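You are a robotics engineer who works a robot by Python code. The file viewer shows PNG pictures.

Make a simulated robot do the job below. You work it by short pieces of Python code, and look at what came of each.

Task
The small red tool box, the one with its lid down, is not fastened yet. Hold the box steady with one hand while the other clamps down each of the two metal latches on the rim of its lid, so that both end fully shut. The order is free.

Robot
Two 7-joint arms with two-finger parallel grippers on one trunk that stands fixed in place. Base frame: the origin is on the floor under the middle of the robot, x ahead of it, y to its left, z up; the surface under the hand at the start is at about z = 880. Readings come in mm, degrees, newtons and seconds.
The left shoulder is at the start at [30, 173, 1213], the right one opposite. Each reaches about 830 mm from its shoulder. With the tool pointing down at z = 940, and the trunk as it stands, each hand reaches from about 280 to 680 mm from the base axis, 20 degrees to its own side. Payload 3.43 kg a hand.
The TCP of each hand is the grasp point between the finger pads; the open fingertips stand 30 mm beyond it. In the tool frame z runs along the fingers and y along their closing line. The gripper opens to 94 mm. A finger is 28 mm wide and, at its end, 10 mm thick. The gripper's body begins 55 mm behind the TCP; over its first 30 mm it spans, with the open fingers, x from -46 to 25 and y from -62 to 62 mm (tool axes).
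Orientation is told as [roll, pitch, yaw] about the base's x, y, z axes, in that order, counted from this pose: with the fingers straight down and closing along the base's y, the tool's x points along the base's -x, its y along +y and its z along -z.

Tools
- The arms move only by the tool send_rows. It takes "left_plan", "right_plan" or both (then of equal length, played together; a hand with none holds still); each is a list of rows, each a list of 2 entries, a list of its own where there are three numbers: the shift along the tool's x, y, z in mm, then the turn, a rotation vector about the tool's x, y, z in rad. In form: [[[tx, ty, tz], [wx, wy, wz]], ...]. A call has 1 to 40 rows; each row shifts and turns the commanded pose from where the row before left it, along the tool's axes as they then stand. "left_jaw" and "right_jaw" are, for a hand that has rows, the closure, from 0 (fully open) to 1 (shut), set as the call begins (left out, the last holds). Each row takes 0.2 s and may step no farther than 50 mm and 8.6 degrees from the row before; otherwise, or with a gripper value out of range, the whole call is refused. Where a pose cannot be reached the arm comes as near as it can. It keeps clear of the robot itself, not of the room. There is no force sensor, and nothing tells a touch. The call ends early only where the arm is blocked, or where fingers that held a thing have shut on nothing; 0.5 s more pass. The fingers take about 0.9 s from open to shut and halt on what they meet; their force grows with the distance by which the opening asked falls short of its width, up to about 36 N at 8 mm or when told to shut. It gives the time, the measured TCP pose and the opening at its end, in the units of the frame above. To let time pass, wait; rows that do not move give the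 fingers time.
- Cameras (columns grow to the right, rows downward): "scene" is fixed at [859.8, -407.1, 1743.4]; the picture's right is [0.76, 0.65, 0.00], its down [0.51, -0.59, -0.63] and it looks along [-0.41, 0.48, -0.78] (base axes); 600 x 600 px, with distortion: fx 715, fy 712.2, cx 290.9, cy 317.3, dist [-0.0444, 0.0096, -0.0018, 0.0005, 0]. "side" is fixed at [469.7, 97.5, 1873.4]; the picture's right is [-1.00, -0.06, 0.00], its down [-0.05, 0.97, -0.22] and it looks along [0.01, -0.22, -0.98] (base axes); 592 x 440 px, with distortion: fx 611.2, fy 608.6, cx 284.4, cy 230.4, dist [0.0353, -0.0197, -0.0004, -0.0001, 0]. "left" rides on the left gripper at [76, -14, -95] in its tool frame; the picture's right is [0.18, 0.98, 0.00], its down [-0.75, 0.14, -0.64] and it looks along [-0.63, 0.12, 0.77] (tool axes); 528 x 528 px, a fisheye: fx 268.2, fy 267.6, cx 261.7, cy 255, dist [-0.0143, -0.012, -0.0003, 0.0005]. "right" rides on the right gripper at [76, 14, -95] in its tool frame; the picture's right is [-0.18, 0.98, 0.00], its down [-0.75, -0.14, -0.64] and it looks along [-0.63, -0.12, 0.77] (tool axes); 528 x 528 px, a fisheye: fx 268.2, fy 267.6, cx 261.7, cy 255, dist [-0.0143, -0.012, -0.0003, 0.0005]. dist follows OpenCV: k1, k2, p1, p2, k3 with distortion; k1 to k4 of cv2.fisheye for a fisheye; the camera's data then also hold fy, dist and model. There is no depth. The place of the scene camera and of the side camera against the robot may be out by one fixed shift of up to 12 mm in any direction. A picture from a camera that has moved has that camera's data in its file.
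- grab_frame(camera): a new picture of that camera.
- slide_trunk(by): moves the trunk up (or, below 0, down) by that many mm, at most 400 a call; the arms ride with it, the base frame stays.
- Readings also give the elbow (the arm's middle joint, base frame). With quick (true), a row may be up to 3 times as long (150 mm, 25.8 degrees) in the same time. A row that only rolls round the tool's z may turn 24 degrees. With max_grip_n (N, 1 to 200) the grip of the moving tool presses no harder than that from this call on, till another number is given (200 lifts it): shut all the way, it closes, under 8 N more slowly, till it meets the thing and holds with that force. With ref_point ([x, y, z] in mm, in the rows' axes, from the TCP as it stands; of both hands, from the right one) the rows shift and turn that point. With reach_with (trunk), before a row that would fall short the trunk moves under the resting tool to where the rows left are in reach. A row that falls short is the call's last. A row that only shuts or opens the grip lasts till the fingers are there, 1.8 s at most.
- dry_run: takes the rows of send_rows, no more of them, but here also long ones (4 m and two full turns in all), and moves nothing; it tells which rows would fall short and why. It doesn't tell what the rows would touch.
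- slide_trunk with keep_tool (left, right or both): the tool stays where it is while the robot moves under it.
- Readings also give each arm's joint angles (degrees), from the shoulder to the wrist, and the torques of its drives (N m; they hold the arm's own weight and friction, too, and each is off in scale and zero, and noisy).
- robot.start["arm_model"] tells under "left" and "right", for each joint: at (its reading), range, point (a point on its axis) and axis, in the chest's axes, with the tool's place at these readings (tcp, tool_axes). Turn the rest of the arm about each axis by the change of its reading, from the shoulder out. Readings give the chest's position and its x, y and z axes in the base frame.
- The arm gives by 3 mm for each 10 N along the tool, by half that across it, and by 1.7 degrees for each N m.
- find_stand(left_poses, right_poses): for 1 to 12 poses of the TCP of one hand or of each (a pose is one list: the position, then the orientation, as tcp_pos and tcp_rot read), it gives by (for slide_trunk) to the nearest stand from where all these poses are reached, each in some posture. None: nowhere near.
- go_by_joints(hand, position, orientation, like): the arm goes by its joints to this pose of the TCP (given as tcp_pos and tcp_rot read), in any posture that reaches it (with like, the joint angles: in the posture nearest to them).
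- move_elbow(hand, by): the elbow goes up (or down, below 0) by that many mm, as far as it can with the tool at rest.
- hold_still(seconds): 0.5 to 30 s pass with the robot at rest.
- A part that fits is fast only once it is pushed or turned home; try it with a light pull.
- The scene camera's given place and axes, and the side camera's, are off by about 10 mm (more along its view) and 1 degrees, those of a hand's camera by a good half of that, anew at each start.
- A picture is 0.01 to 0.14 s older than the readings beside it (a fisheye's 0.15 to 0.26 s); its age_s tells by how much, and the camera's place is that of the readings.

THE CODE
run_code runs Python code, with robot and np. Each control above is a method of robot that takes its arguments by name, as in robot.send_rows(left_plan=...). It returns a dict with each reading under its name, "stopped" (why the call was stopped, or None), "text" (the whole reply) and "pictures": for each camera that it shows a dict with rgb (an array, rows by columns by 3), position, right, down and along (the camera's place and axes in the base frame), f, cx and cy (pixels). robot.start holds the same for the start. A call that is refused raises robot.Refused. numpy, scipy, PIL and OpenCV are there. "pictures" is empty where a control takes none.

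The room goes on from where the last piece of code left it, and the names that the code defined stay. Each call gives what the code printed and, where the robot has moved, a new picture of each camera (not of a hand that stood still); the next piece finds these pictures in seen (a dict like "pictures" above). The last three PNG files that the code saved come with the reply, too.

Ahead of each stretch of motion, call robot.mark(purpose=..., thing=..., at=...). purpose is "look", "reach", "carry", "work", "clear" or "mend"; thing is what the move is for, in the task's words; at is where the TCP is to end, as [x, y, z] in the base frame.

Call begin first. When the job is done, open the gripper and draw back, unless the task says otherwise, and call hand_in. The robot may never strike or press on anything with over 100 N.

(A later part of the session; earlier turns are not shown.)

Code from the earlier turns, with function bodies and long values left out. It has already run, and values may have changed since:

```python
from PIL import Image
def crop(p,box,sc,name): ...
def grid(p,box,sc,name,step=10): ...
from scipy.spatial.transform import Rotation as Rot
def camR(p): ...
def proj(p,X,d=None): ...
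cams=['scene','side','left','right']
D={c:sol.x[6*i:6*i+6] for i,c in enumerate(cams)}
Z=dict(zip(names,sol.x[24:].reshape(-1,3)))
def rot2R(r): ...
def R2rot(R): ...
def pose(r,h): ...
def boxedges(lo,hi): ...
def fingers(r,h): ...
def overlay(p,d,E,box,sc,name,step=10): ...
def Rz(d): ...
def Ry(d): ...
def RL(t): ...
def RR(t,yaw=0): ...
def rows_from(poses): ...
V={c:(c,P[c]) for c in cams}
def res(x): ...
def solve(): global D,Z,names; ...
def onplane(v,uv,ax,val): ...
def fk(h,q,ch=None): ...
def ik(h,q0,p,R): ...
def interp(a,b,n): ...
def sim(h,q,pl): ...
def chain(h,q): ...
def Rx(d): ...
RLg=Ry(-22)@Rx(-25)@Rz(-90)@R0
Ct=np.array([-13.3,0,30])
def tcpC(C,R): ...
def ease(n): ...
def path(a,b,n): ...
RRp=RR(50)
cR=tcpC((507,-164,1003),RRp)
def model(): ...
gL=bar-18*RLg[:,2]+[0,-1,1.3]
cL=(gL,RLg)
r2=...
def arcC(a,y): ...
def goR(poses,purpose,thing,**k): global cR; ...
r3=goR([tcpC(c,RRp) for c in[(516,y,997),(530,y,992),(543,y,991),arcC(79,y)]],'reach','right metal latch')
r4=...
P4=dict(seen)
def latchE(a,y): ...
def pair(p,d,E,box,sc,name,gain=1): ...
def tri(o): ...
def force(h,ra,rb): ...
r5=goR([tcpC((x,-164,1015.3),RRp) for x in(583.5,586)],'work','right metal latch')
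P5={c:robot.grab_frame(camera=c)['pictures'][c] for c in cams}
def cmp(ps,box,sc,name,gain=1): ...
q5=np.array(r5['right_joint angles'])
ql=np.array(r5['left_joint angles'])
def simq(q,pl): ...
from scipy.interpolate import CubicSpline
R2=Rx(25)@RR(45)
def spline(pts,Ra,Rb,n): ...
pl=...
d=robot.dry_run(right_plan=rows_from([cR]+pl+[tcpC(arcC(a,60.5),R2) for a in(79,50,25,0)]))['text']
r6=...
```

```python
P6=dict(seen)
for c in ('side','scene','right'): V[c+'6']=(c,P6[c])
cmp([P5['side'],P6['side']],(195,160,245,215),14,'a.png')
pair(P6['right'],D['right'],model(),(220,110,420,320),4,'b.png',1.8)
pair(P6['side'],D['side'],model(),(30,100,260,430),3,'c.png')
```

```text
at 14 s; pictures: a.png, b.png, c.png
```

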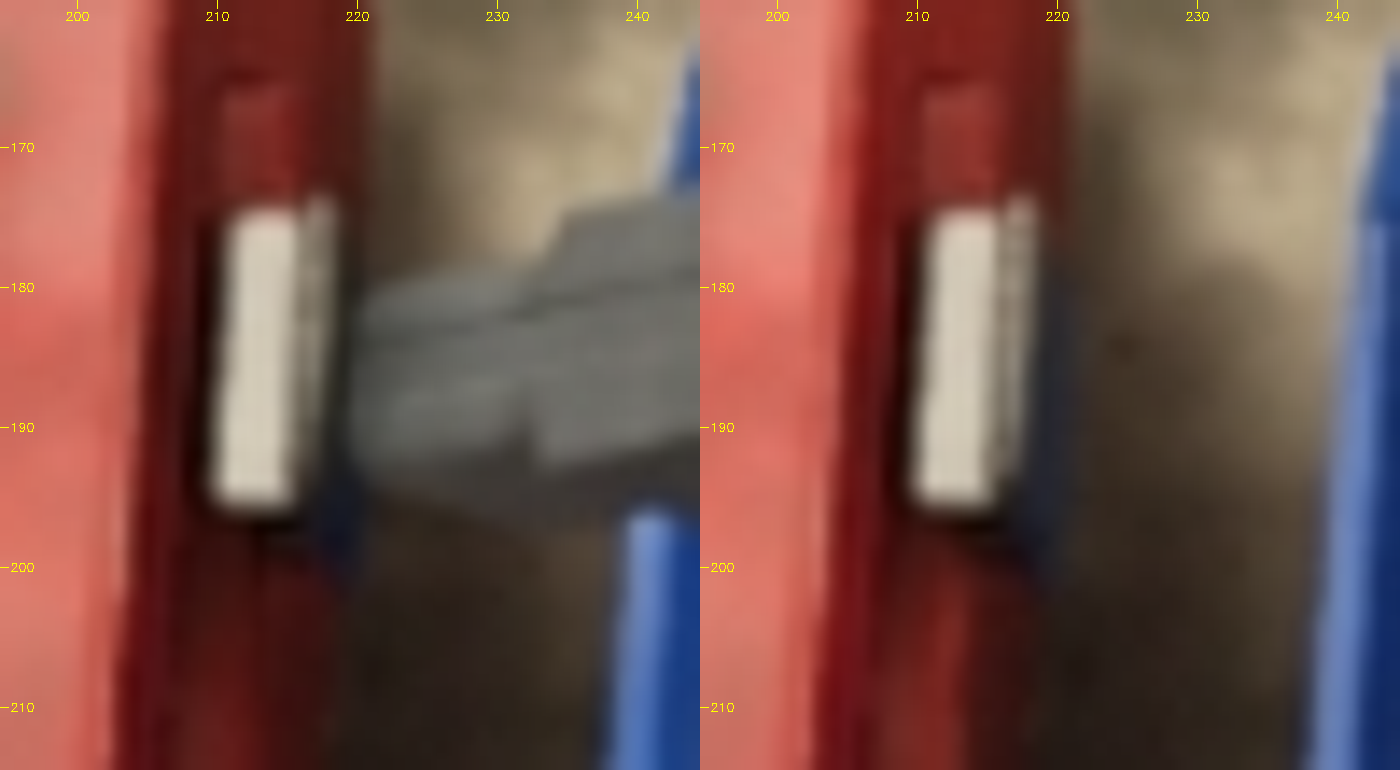

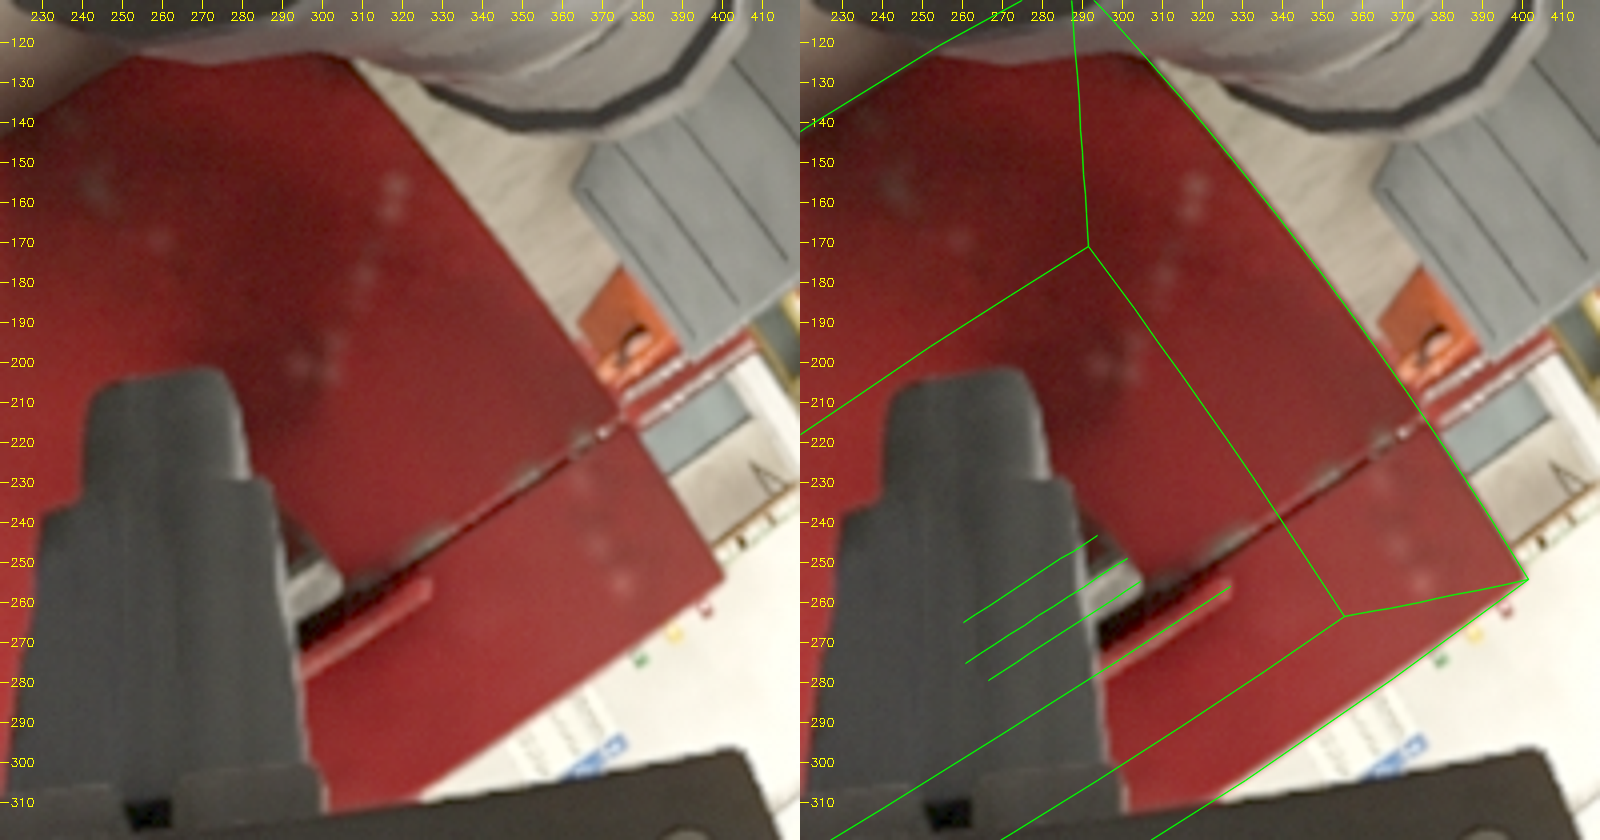

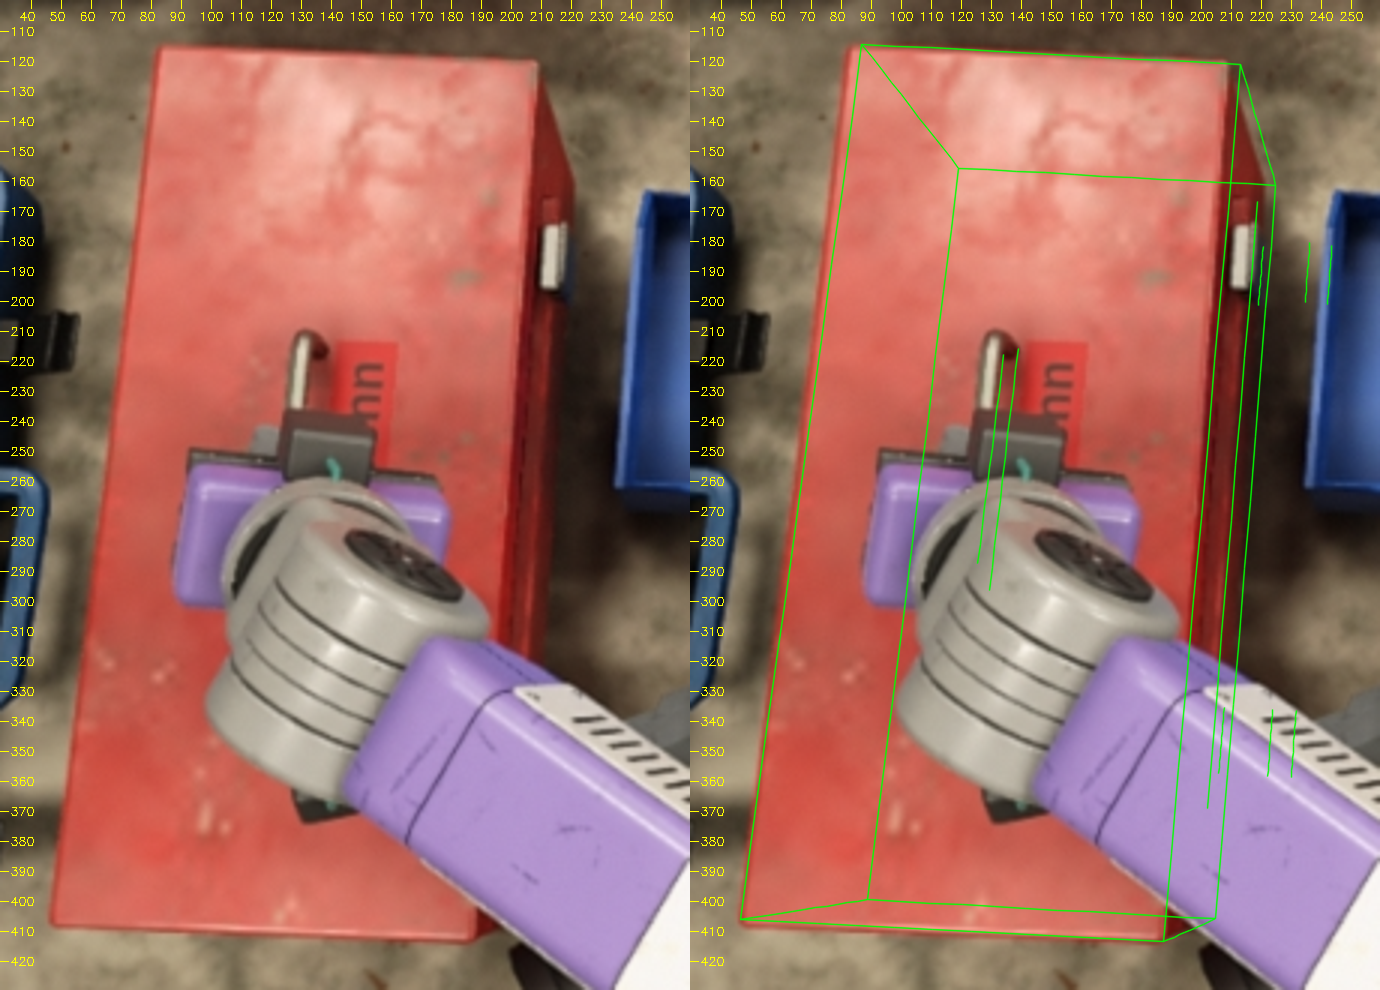

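```python
H=np.array([582,985.0]); y=61
r7=goR([tcpC((549,y,989),R2)]+[tcpC(arcC(a,y),R2) for a in(77,67,56,45,34,24,15,8,3,0)],'work','left metal latch')
print(force('right',r6,r7),force('left',r6,r7))
P7={c:robot.grab_frame(camera=c)['pictures'][c] for c in cams}
for c in cams: V[c+'7']=(c,P7[c])
def shutE(dx,y):
    return boxedges([576+dx,y-14.7,989],[579+dx,y+14.7,1030])
pair(P7['right'],D['right'],shutE(1.5,61)+[(Z['ledgeR']+[5,0,0],Z['ledgeL']+[1,0,0])],(210,170,350,310),5,'a.png',1.8)
pair(P7['scene'],D['scene'],shutE(1.5,61),(330,310,390,370),12,'b.png')
pair(P7['left'],D['left'],shutE(1.5,61),(0,0,260,300),3,'c.png')
```

```text
stopped None C [ 575.6   63.6 1014.8] cmd [ 582.    61.  1014.8] rot [33.0, -39.5, -22.4] 
 q [-50.6, 61.6, -37.1, 110.6, -15.1, -26.8, 60.2] tau [-0.9, -14.86, -5.45, -8.59, 1.33, -1.8, 0.08] elbow [233.0, -15.3, 1408.4] 
 left [676.6, -37.5, 1092.8] 9.6 [-8.06, -17.68, 5.48, -1.61, 0.98, 1.63, -0.26]
[15.3  1.2  0.3] [-4.   0.6  1.7]
at 16 s; pictures: scene, right, side, a.png, b.png, c.png
```

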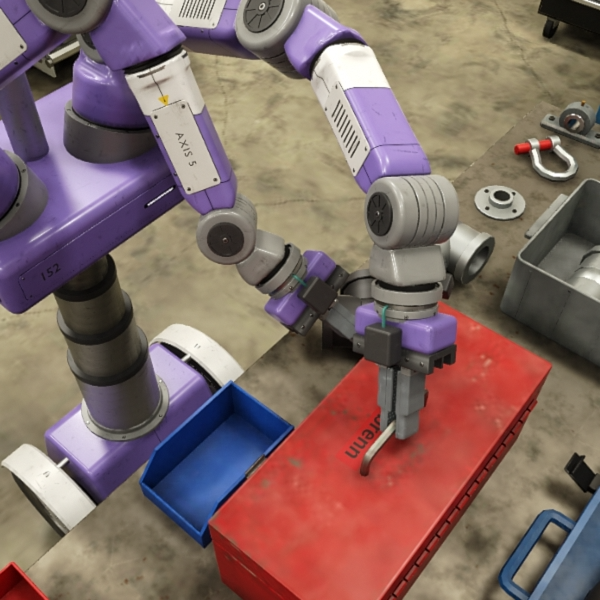

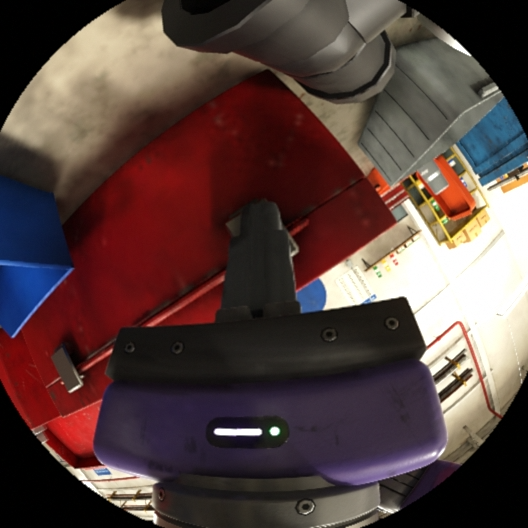

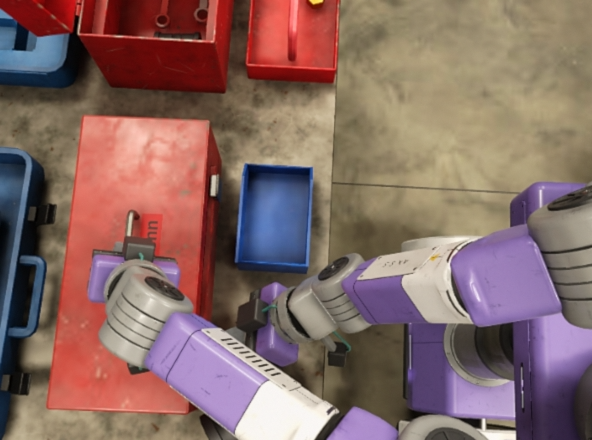

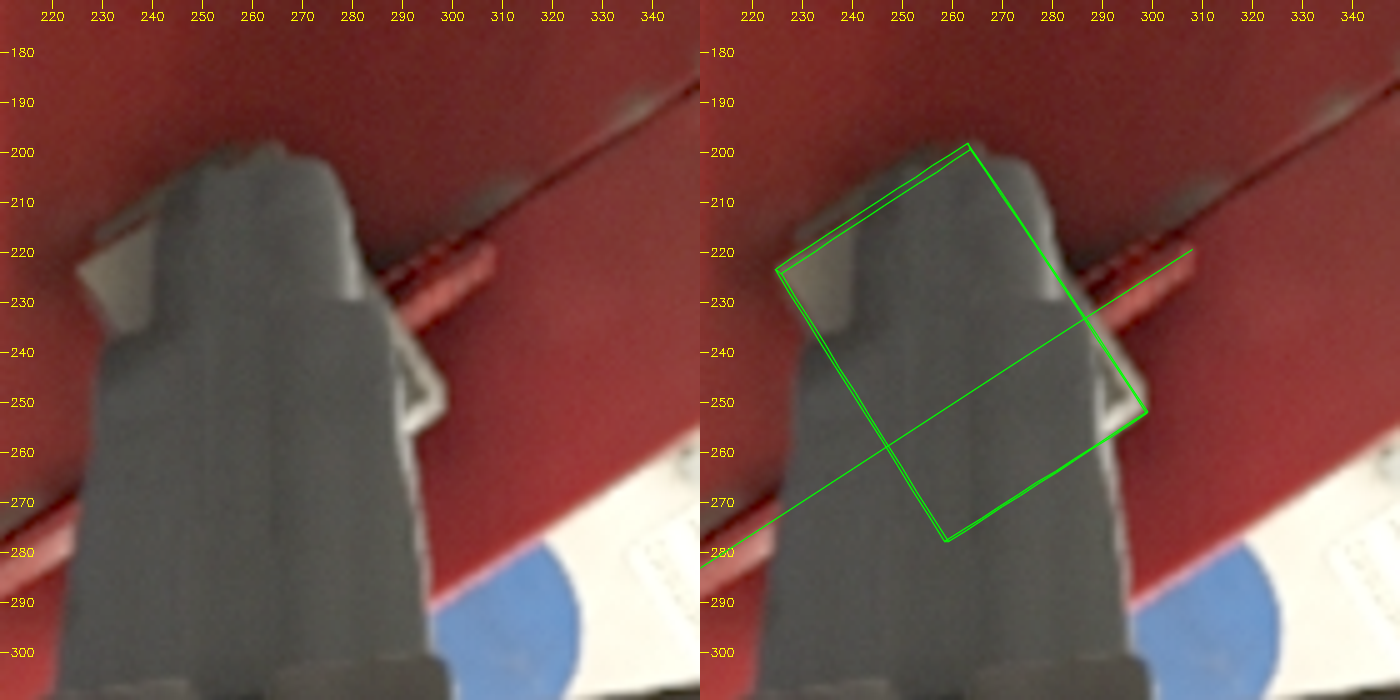

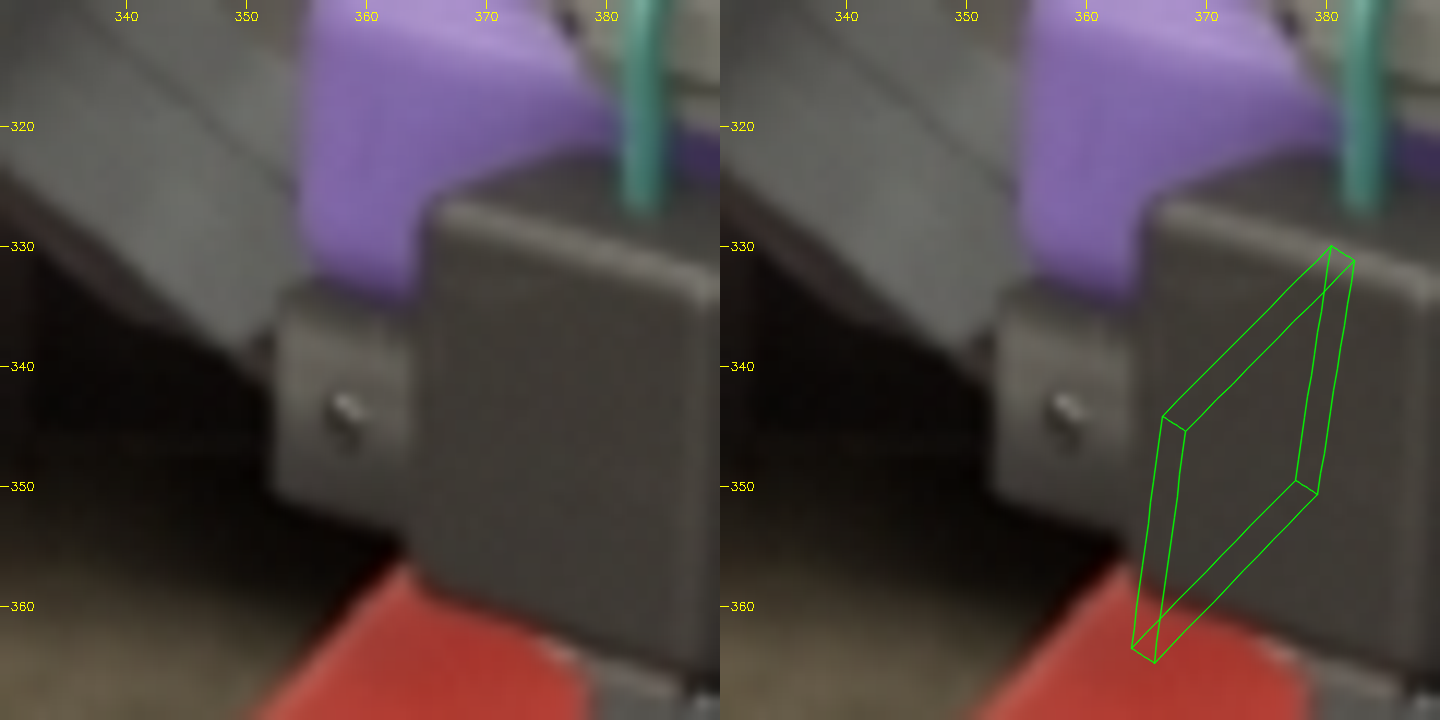

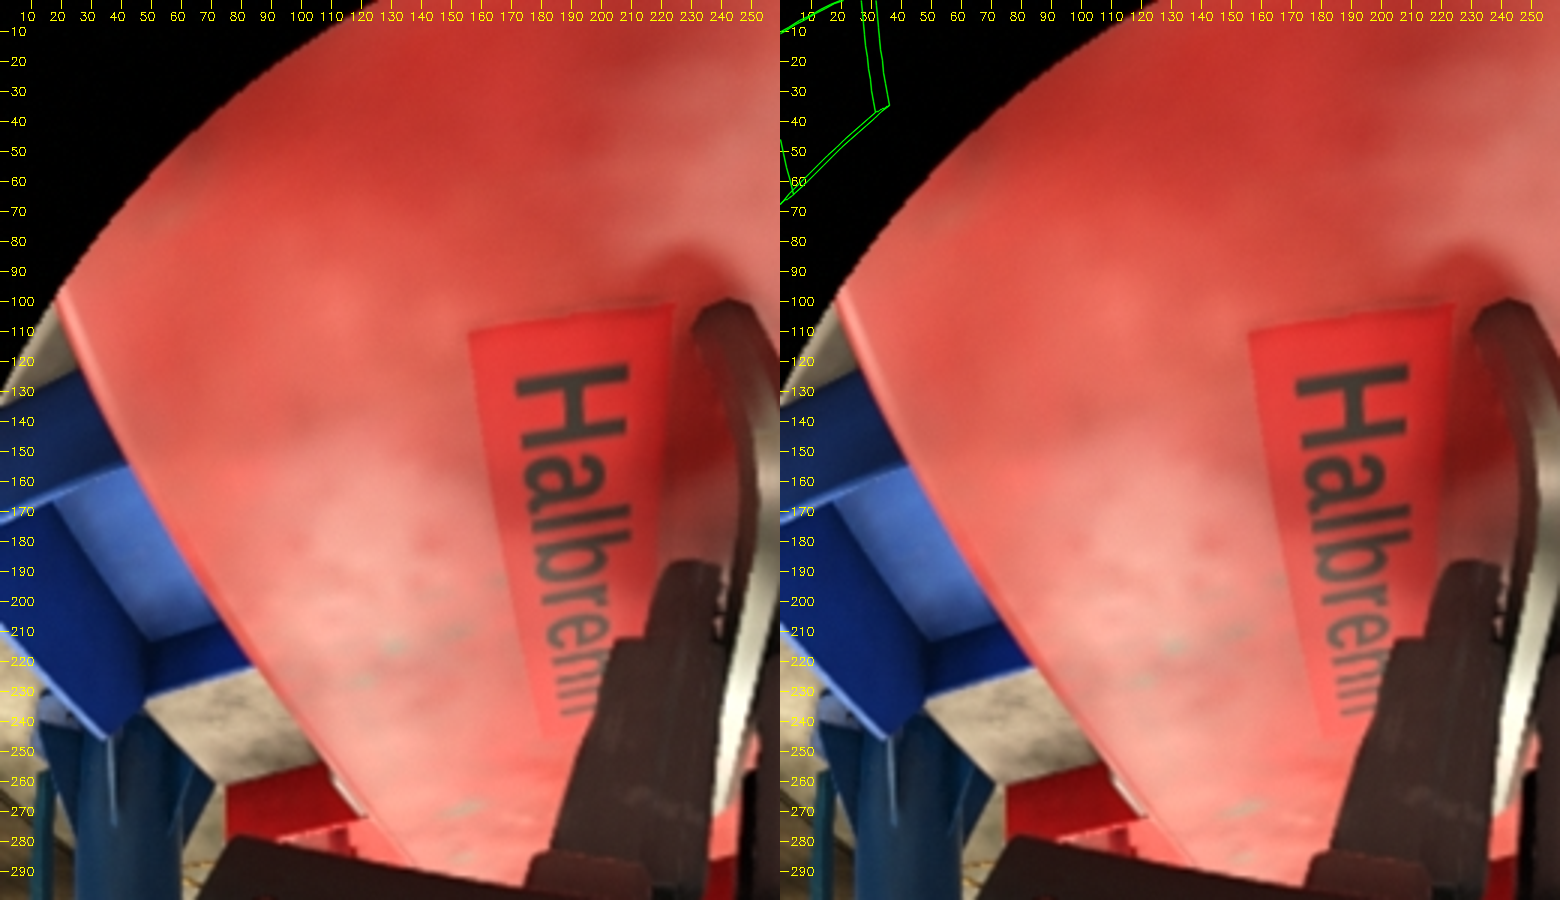

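```python
pair(P7['right'],D['right'],shutE(4.3,-163.5),(35,330,105,405),11,'a.png',2.0)
for C in[(470,-70,1030),(460,-60,1040)]:
    p,R=tcpC(C,Rx(10)@RR(45)); print(p,p+R@[76,14,-95])
```

```text
[ 439.4  -72.1 1041.6] [ 318.5  -60.6 1057.3]
[ 429.4  -62.1 1051.6] [ 308.5  -50.6 1067.3]
at 16 s; pictures: a.png
```

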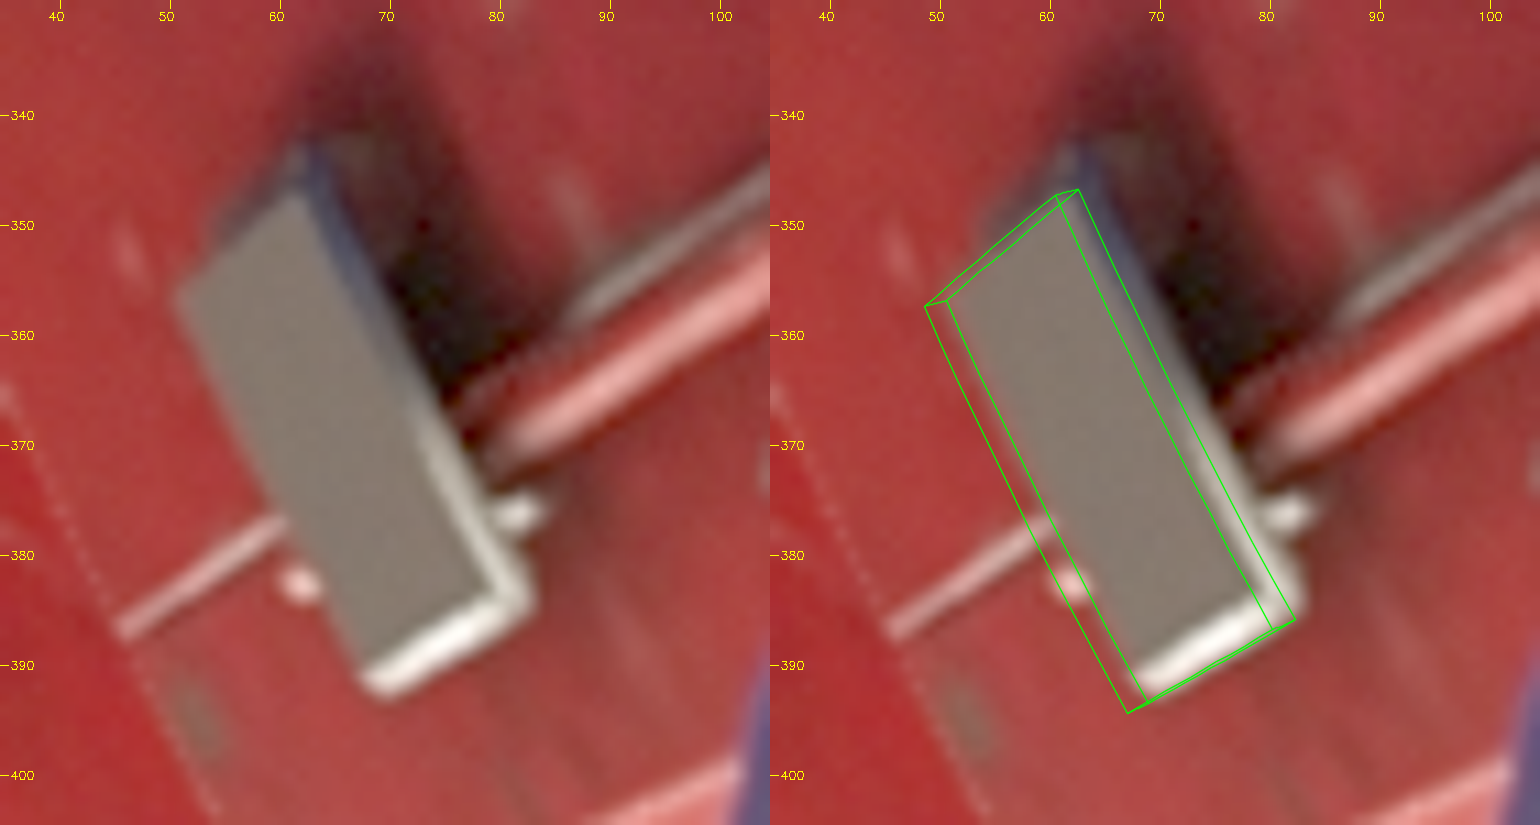

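```python
R3=Rx(10)@RR(42)
pl=spline([cR[0]+cR[1]@Ct,(548,48,1020),(510,-20,1035),(490,-110,1055)],R2,R3,10)
d=robot.dry_run(right_plan=rows_from([cR]+pl))['text']; print(d)
if d.strip()=='every row is in reach':
    r8=goR(pl,'clear','metal latches',right_jaw=0)
    P8={c:robot.grab_frame(camera=c)['pictures'][c] for c in cams}
    u,v=proj(P8['right'],[578,61,1010],D['right'])[0].astype(int); print(u,v)
    pair(P8['right'],D['right'],shutE(1.0,61),(u-35,v-35,u+35,v+35),11,'a.png',2.0)
```

```text
every row is in reach
stopped None C [ 488.5 -108.1 1055.3] cmd [ 490. -110. 1055.] rot [13.5, -41.2, -9.0] 
 q [-55.0, 42.5, -55.4, 137.2, -27.1, -28.9, 45.7] tau [-2.29, -7.06, -1.07, -3.77, 0.47, -0.65, 0.04] elbow [189.2, -86.3, 1483.7] 
 left [676.6, -37.4, 1092.8] 9.6 [-7.72, -17.96, 4.54, -1.72, 0.56, 0.78, -0.15]
413 167
at 19 s; pictures: scene, right, side, a.png
```

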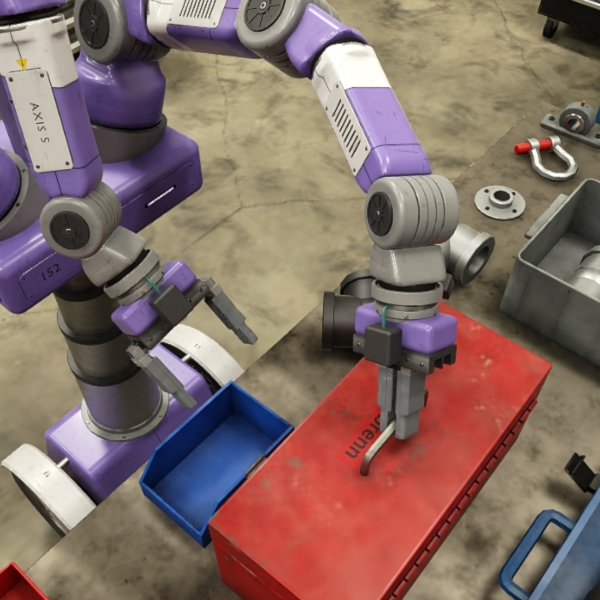

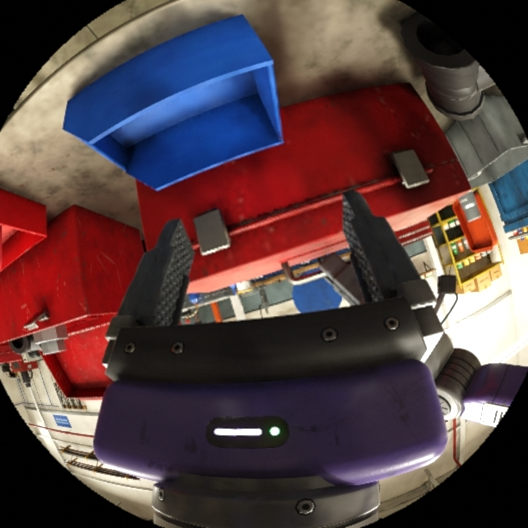

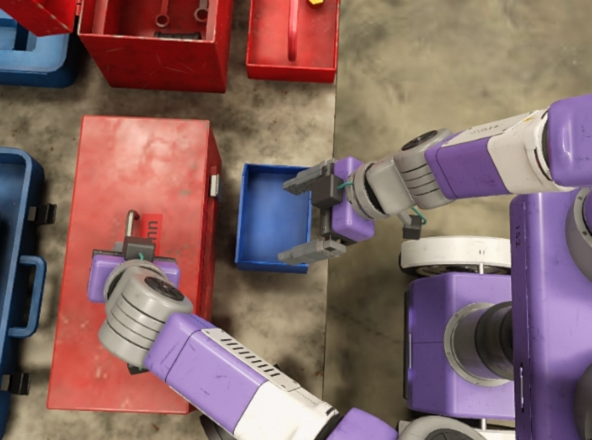

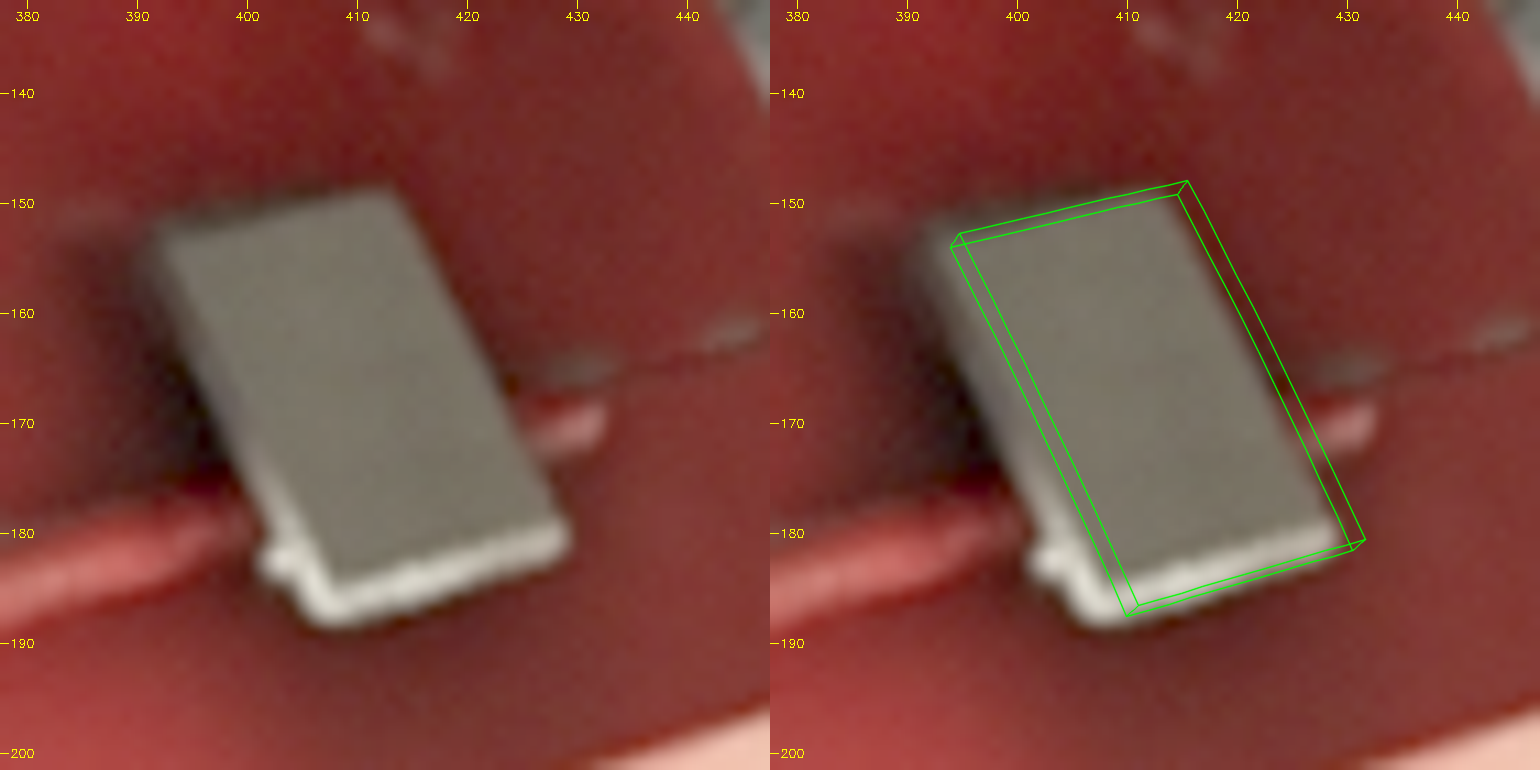

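```python
end=np.array([570,120,1215.])
pts=np.array([gL,gL-55*RLg[:,2],end]); s=np.r_[0,np.cumsum(np.linalg.norm(np.diff(pts,axis=0),axis=1))]; cs=CubicSpline(s/s[-1],pts,bc_type='natural')
pl=[(cs(u),RLg) for u in ease(8)]
d=robot.dry_run(left_plan=rows_from([cL]+pl))['text']; print(d)
if d.strip()=='every row is in reach':
    robot.mark(purpose='clear',thing='small red tool box',at=end.tolist())
    r9=robot.send_rows(left_plan=[[[0,0,0],[0,0,0]]],left_jaw=0.73); print(r9['stopped'],r9['left_gripper_width'])
    if r9['left_gripper_width']>20:
        r9=robot.send_rows(left_plan=rows_from([cL]+pl),left_jaw=0); cL=pl[-1]; print(r9['text'])
        P9={c:robot.grab_frame(camera=c)['pictures'][c] for c in cams}
        def two(p,b1,b2,sc,name):
            o=[]
            for b in(b1,b2): grid(p,b,sc,name); o.append(np.array(Image.open(name)))
            Image.fromarray(np.hstack(o)).save(name)
        two(P9['side'],(190,160,240,215),(180,318,230,373),14,'a.png')
        two(P9['scene'],(228,438,278,488),(348,315,398,365),14,'b.png')
```

```text
every row is in reach
None 25.7
clock: 21.7
left_tcp_pos: [570.0, 120.7, 1213.7]
left_tcp_rot: [24.1, -23.4, -99.9]
left_gripper_width: 94.3
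left_joint angles: [21.8, 33.0, 37.4, 85.8, -21.1, 47.3, -79.4]
left_joint torques: [-5.46, -13.93, 5.1, -5.24, 0.32, -0.49, 0.02]
left_elbow: [223.6, 309.7, 1434.3]
right_tcp_pos: [458.1, -110.6, 1069.4]
right_tcp_rot: [13.3, -41.4, -9.1]
right_gripper_width: 93.8
right_joint angles: [-55.4, 42.9, -55.9, 137.2, -27.6, -29.1, 46.5]
right_joint torques: [-2.39, -7.18, -1.99, -3.36, 0.41, -0.6, 0.08]
right_elbow: [185.7, -86.8, 1480.3]
left joints allow a turn about the tool's z of: [120.0, -300.0]
trunk travel left (down, up): [-329.0, 81.0]
chest position: [0.5, -0.5, 1213.2]
chest axes: [[1.0, 0.0, 0.0001], [0.0, 1.0, 0.0], [-0.0001, 0.0, 1.0]]
at 22 s; pictures: scene, left, side, a.png, b.png
```

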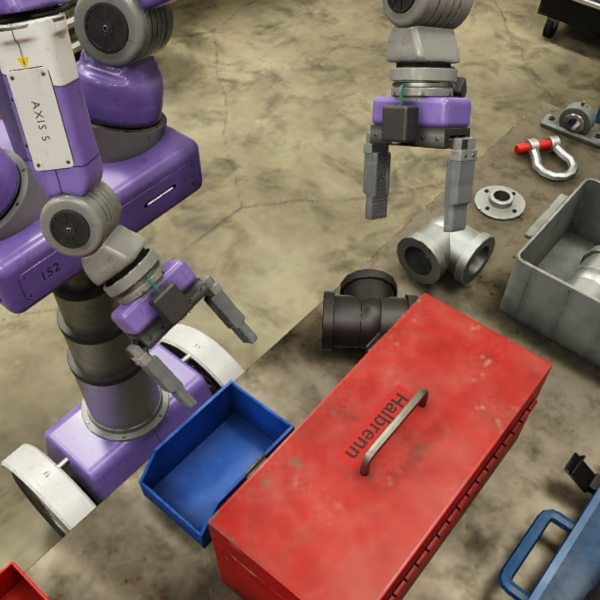

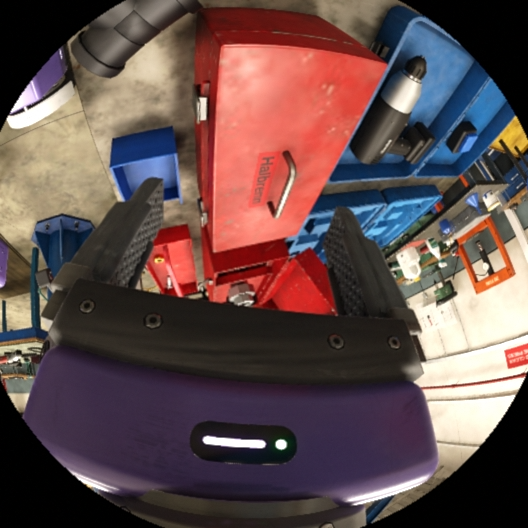

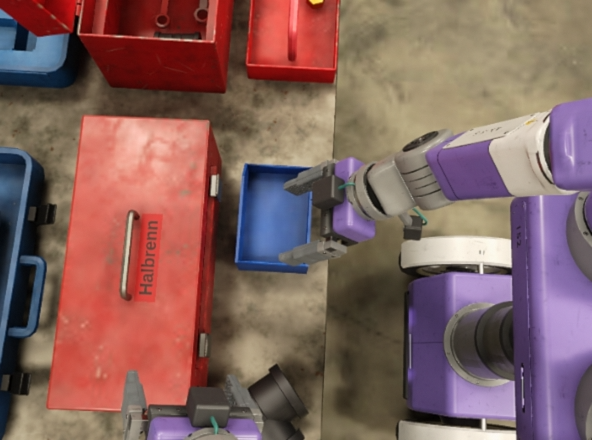

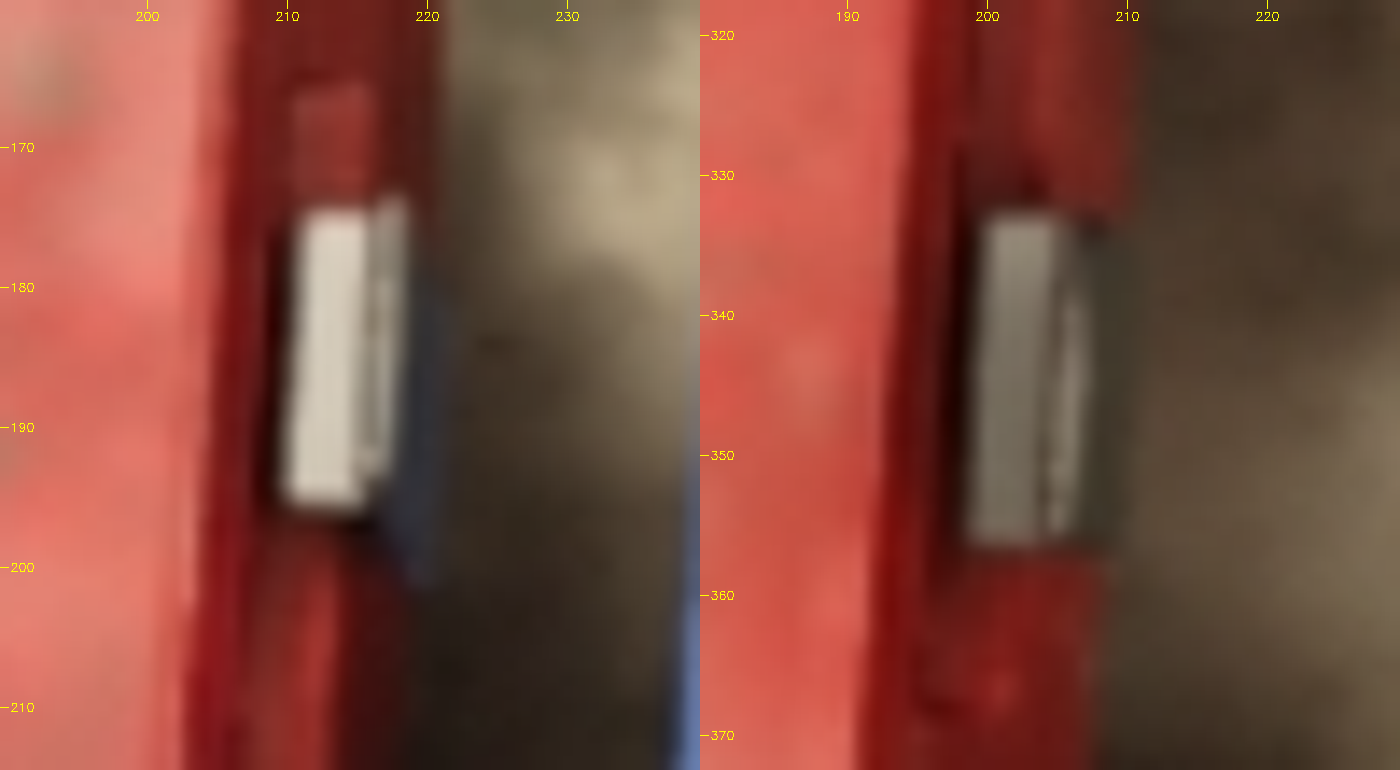

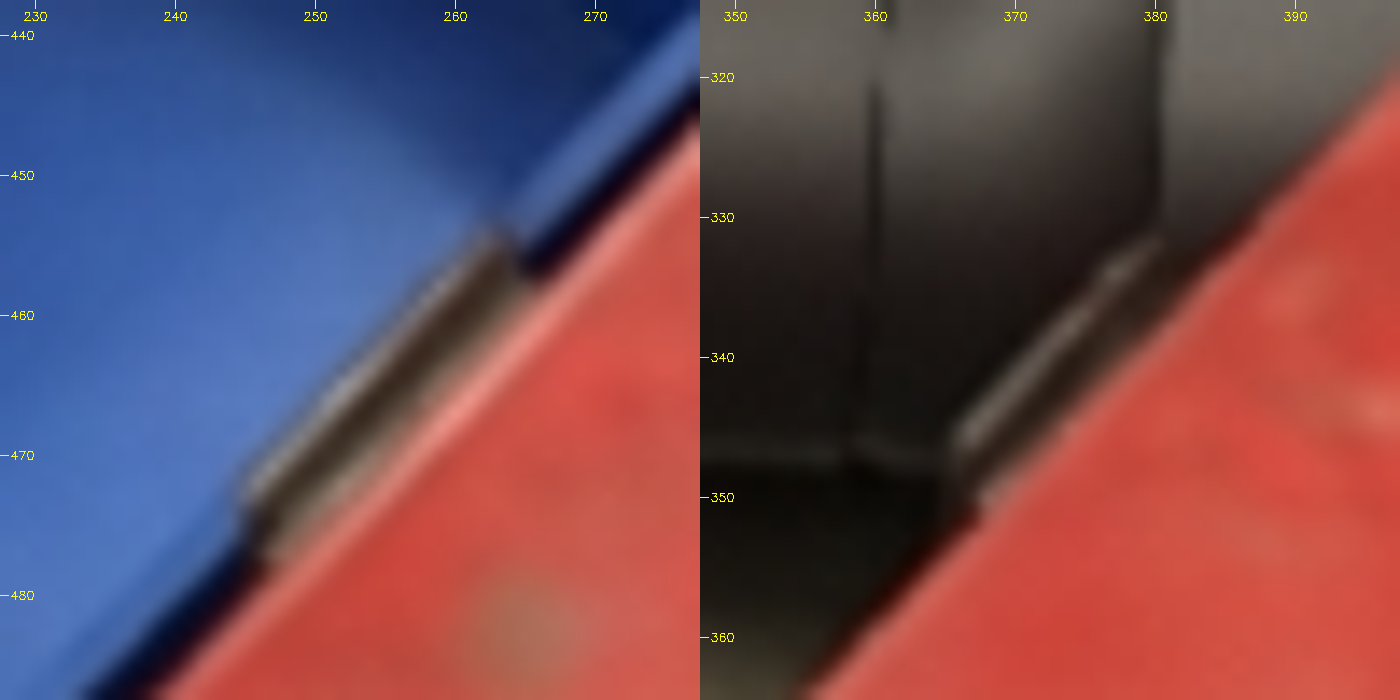

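```python
pair(P9['left'],D['left'],shutE(1.0,61),(180,72,230,135),14,'a.png',1.5)
pair(P9['left'],D['left'],shutE(4.3,-163.5),(185,190,225,240),16,'b.png',1.5)
for c in cams: V[c+'9']=(c,P9[c])
print(tri({'side9':(217,183.5),'scene9':(254.3,463.5)})[0],onplane('side9',(205.5,175),2,1049))
print(tri({'side9':(205.7,344.5),'scene9':(373,339)})[0],onplane('side9',(192.7,342),2,1049))
```

```text
[ 581.9 -163.9 1028.1] [ 595.6 -169.2 1049. ]
[ 578.2   60.1 1027.4] [ 592.9   58.8 1049. ]
at 22 s; pictures: a.png, b.png
```

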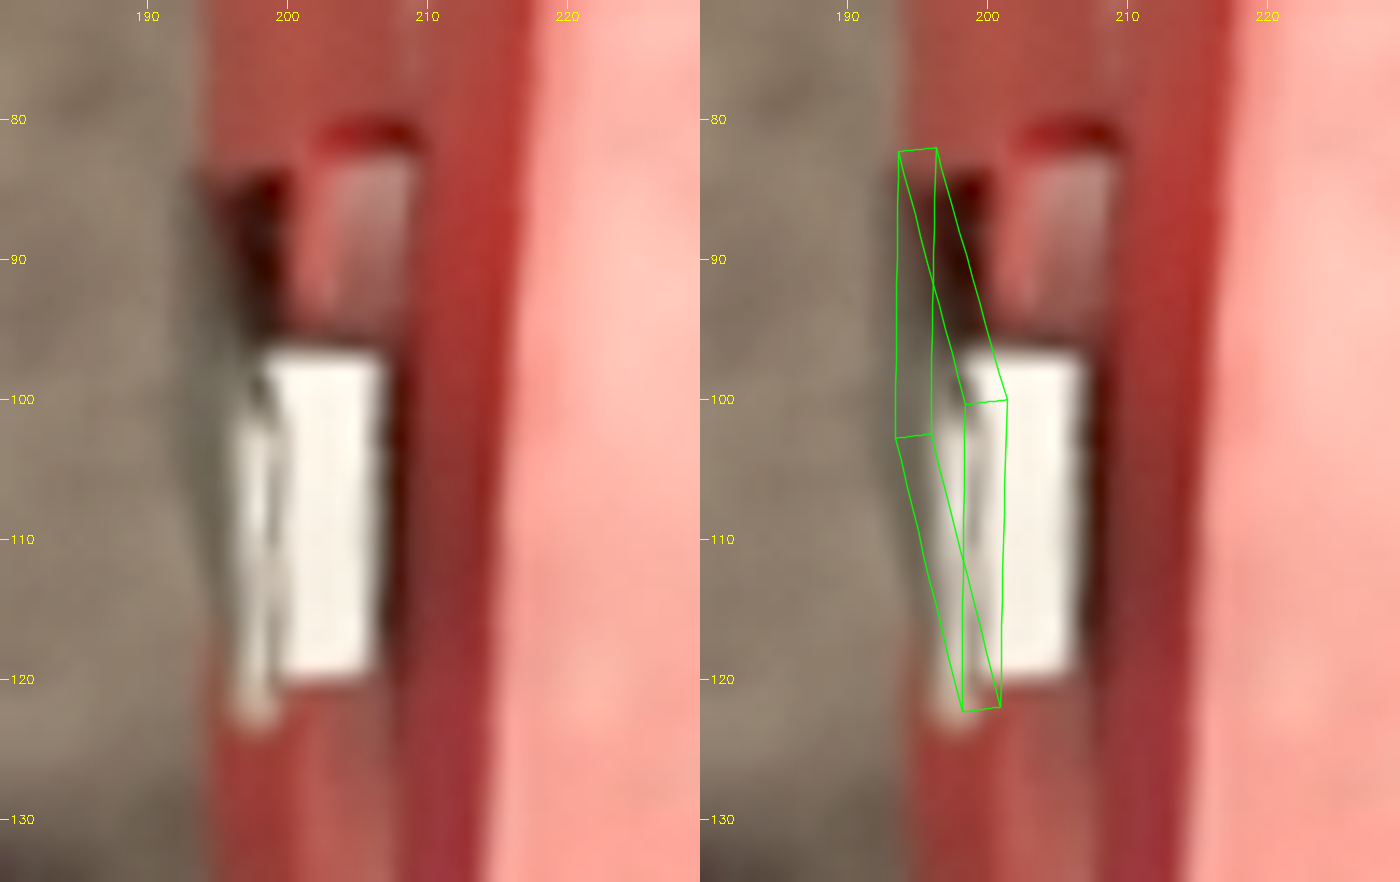

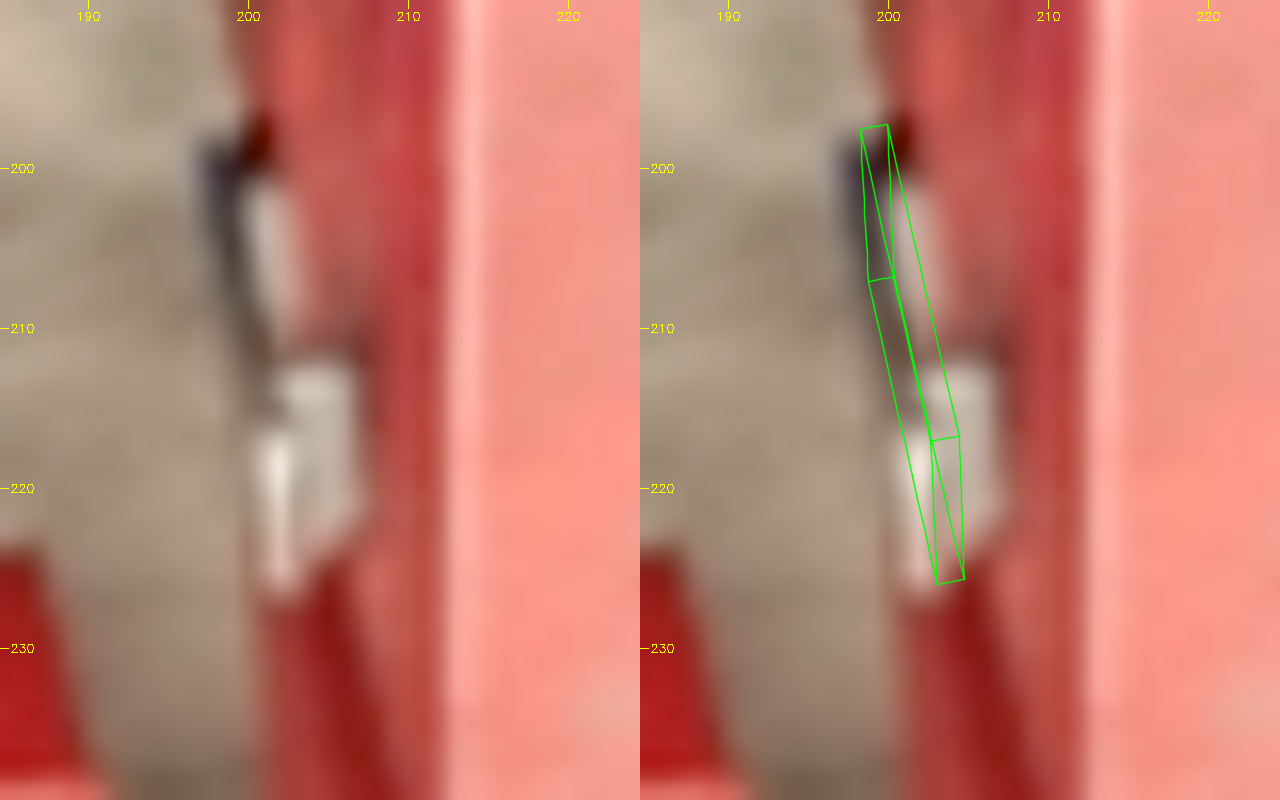

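Request:
hand_in()

```text
Handed in.
```

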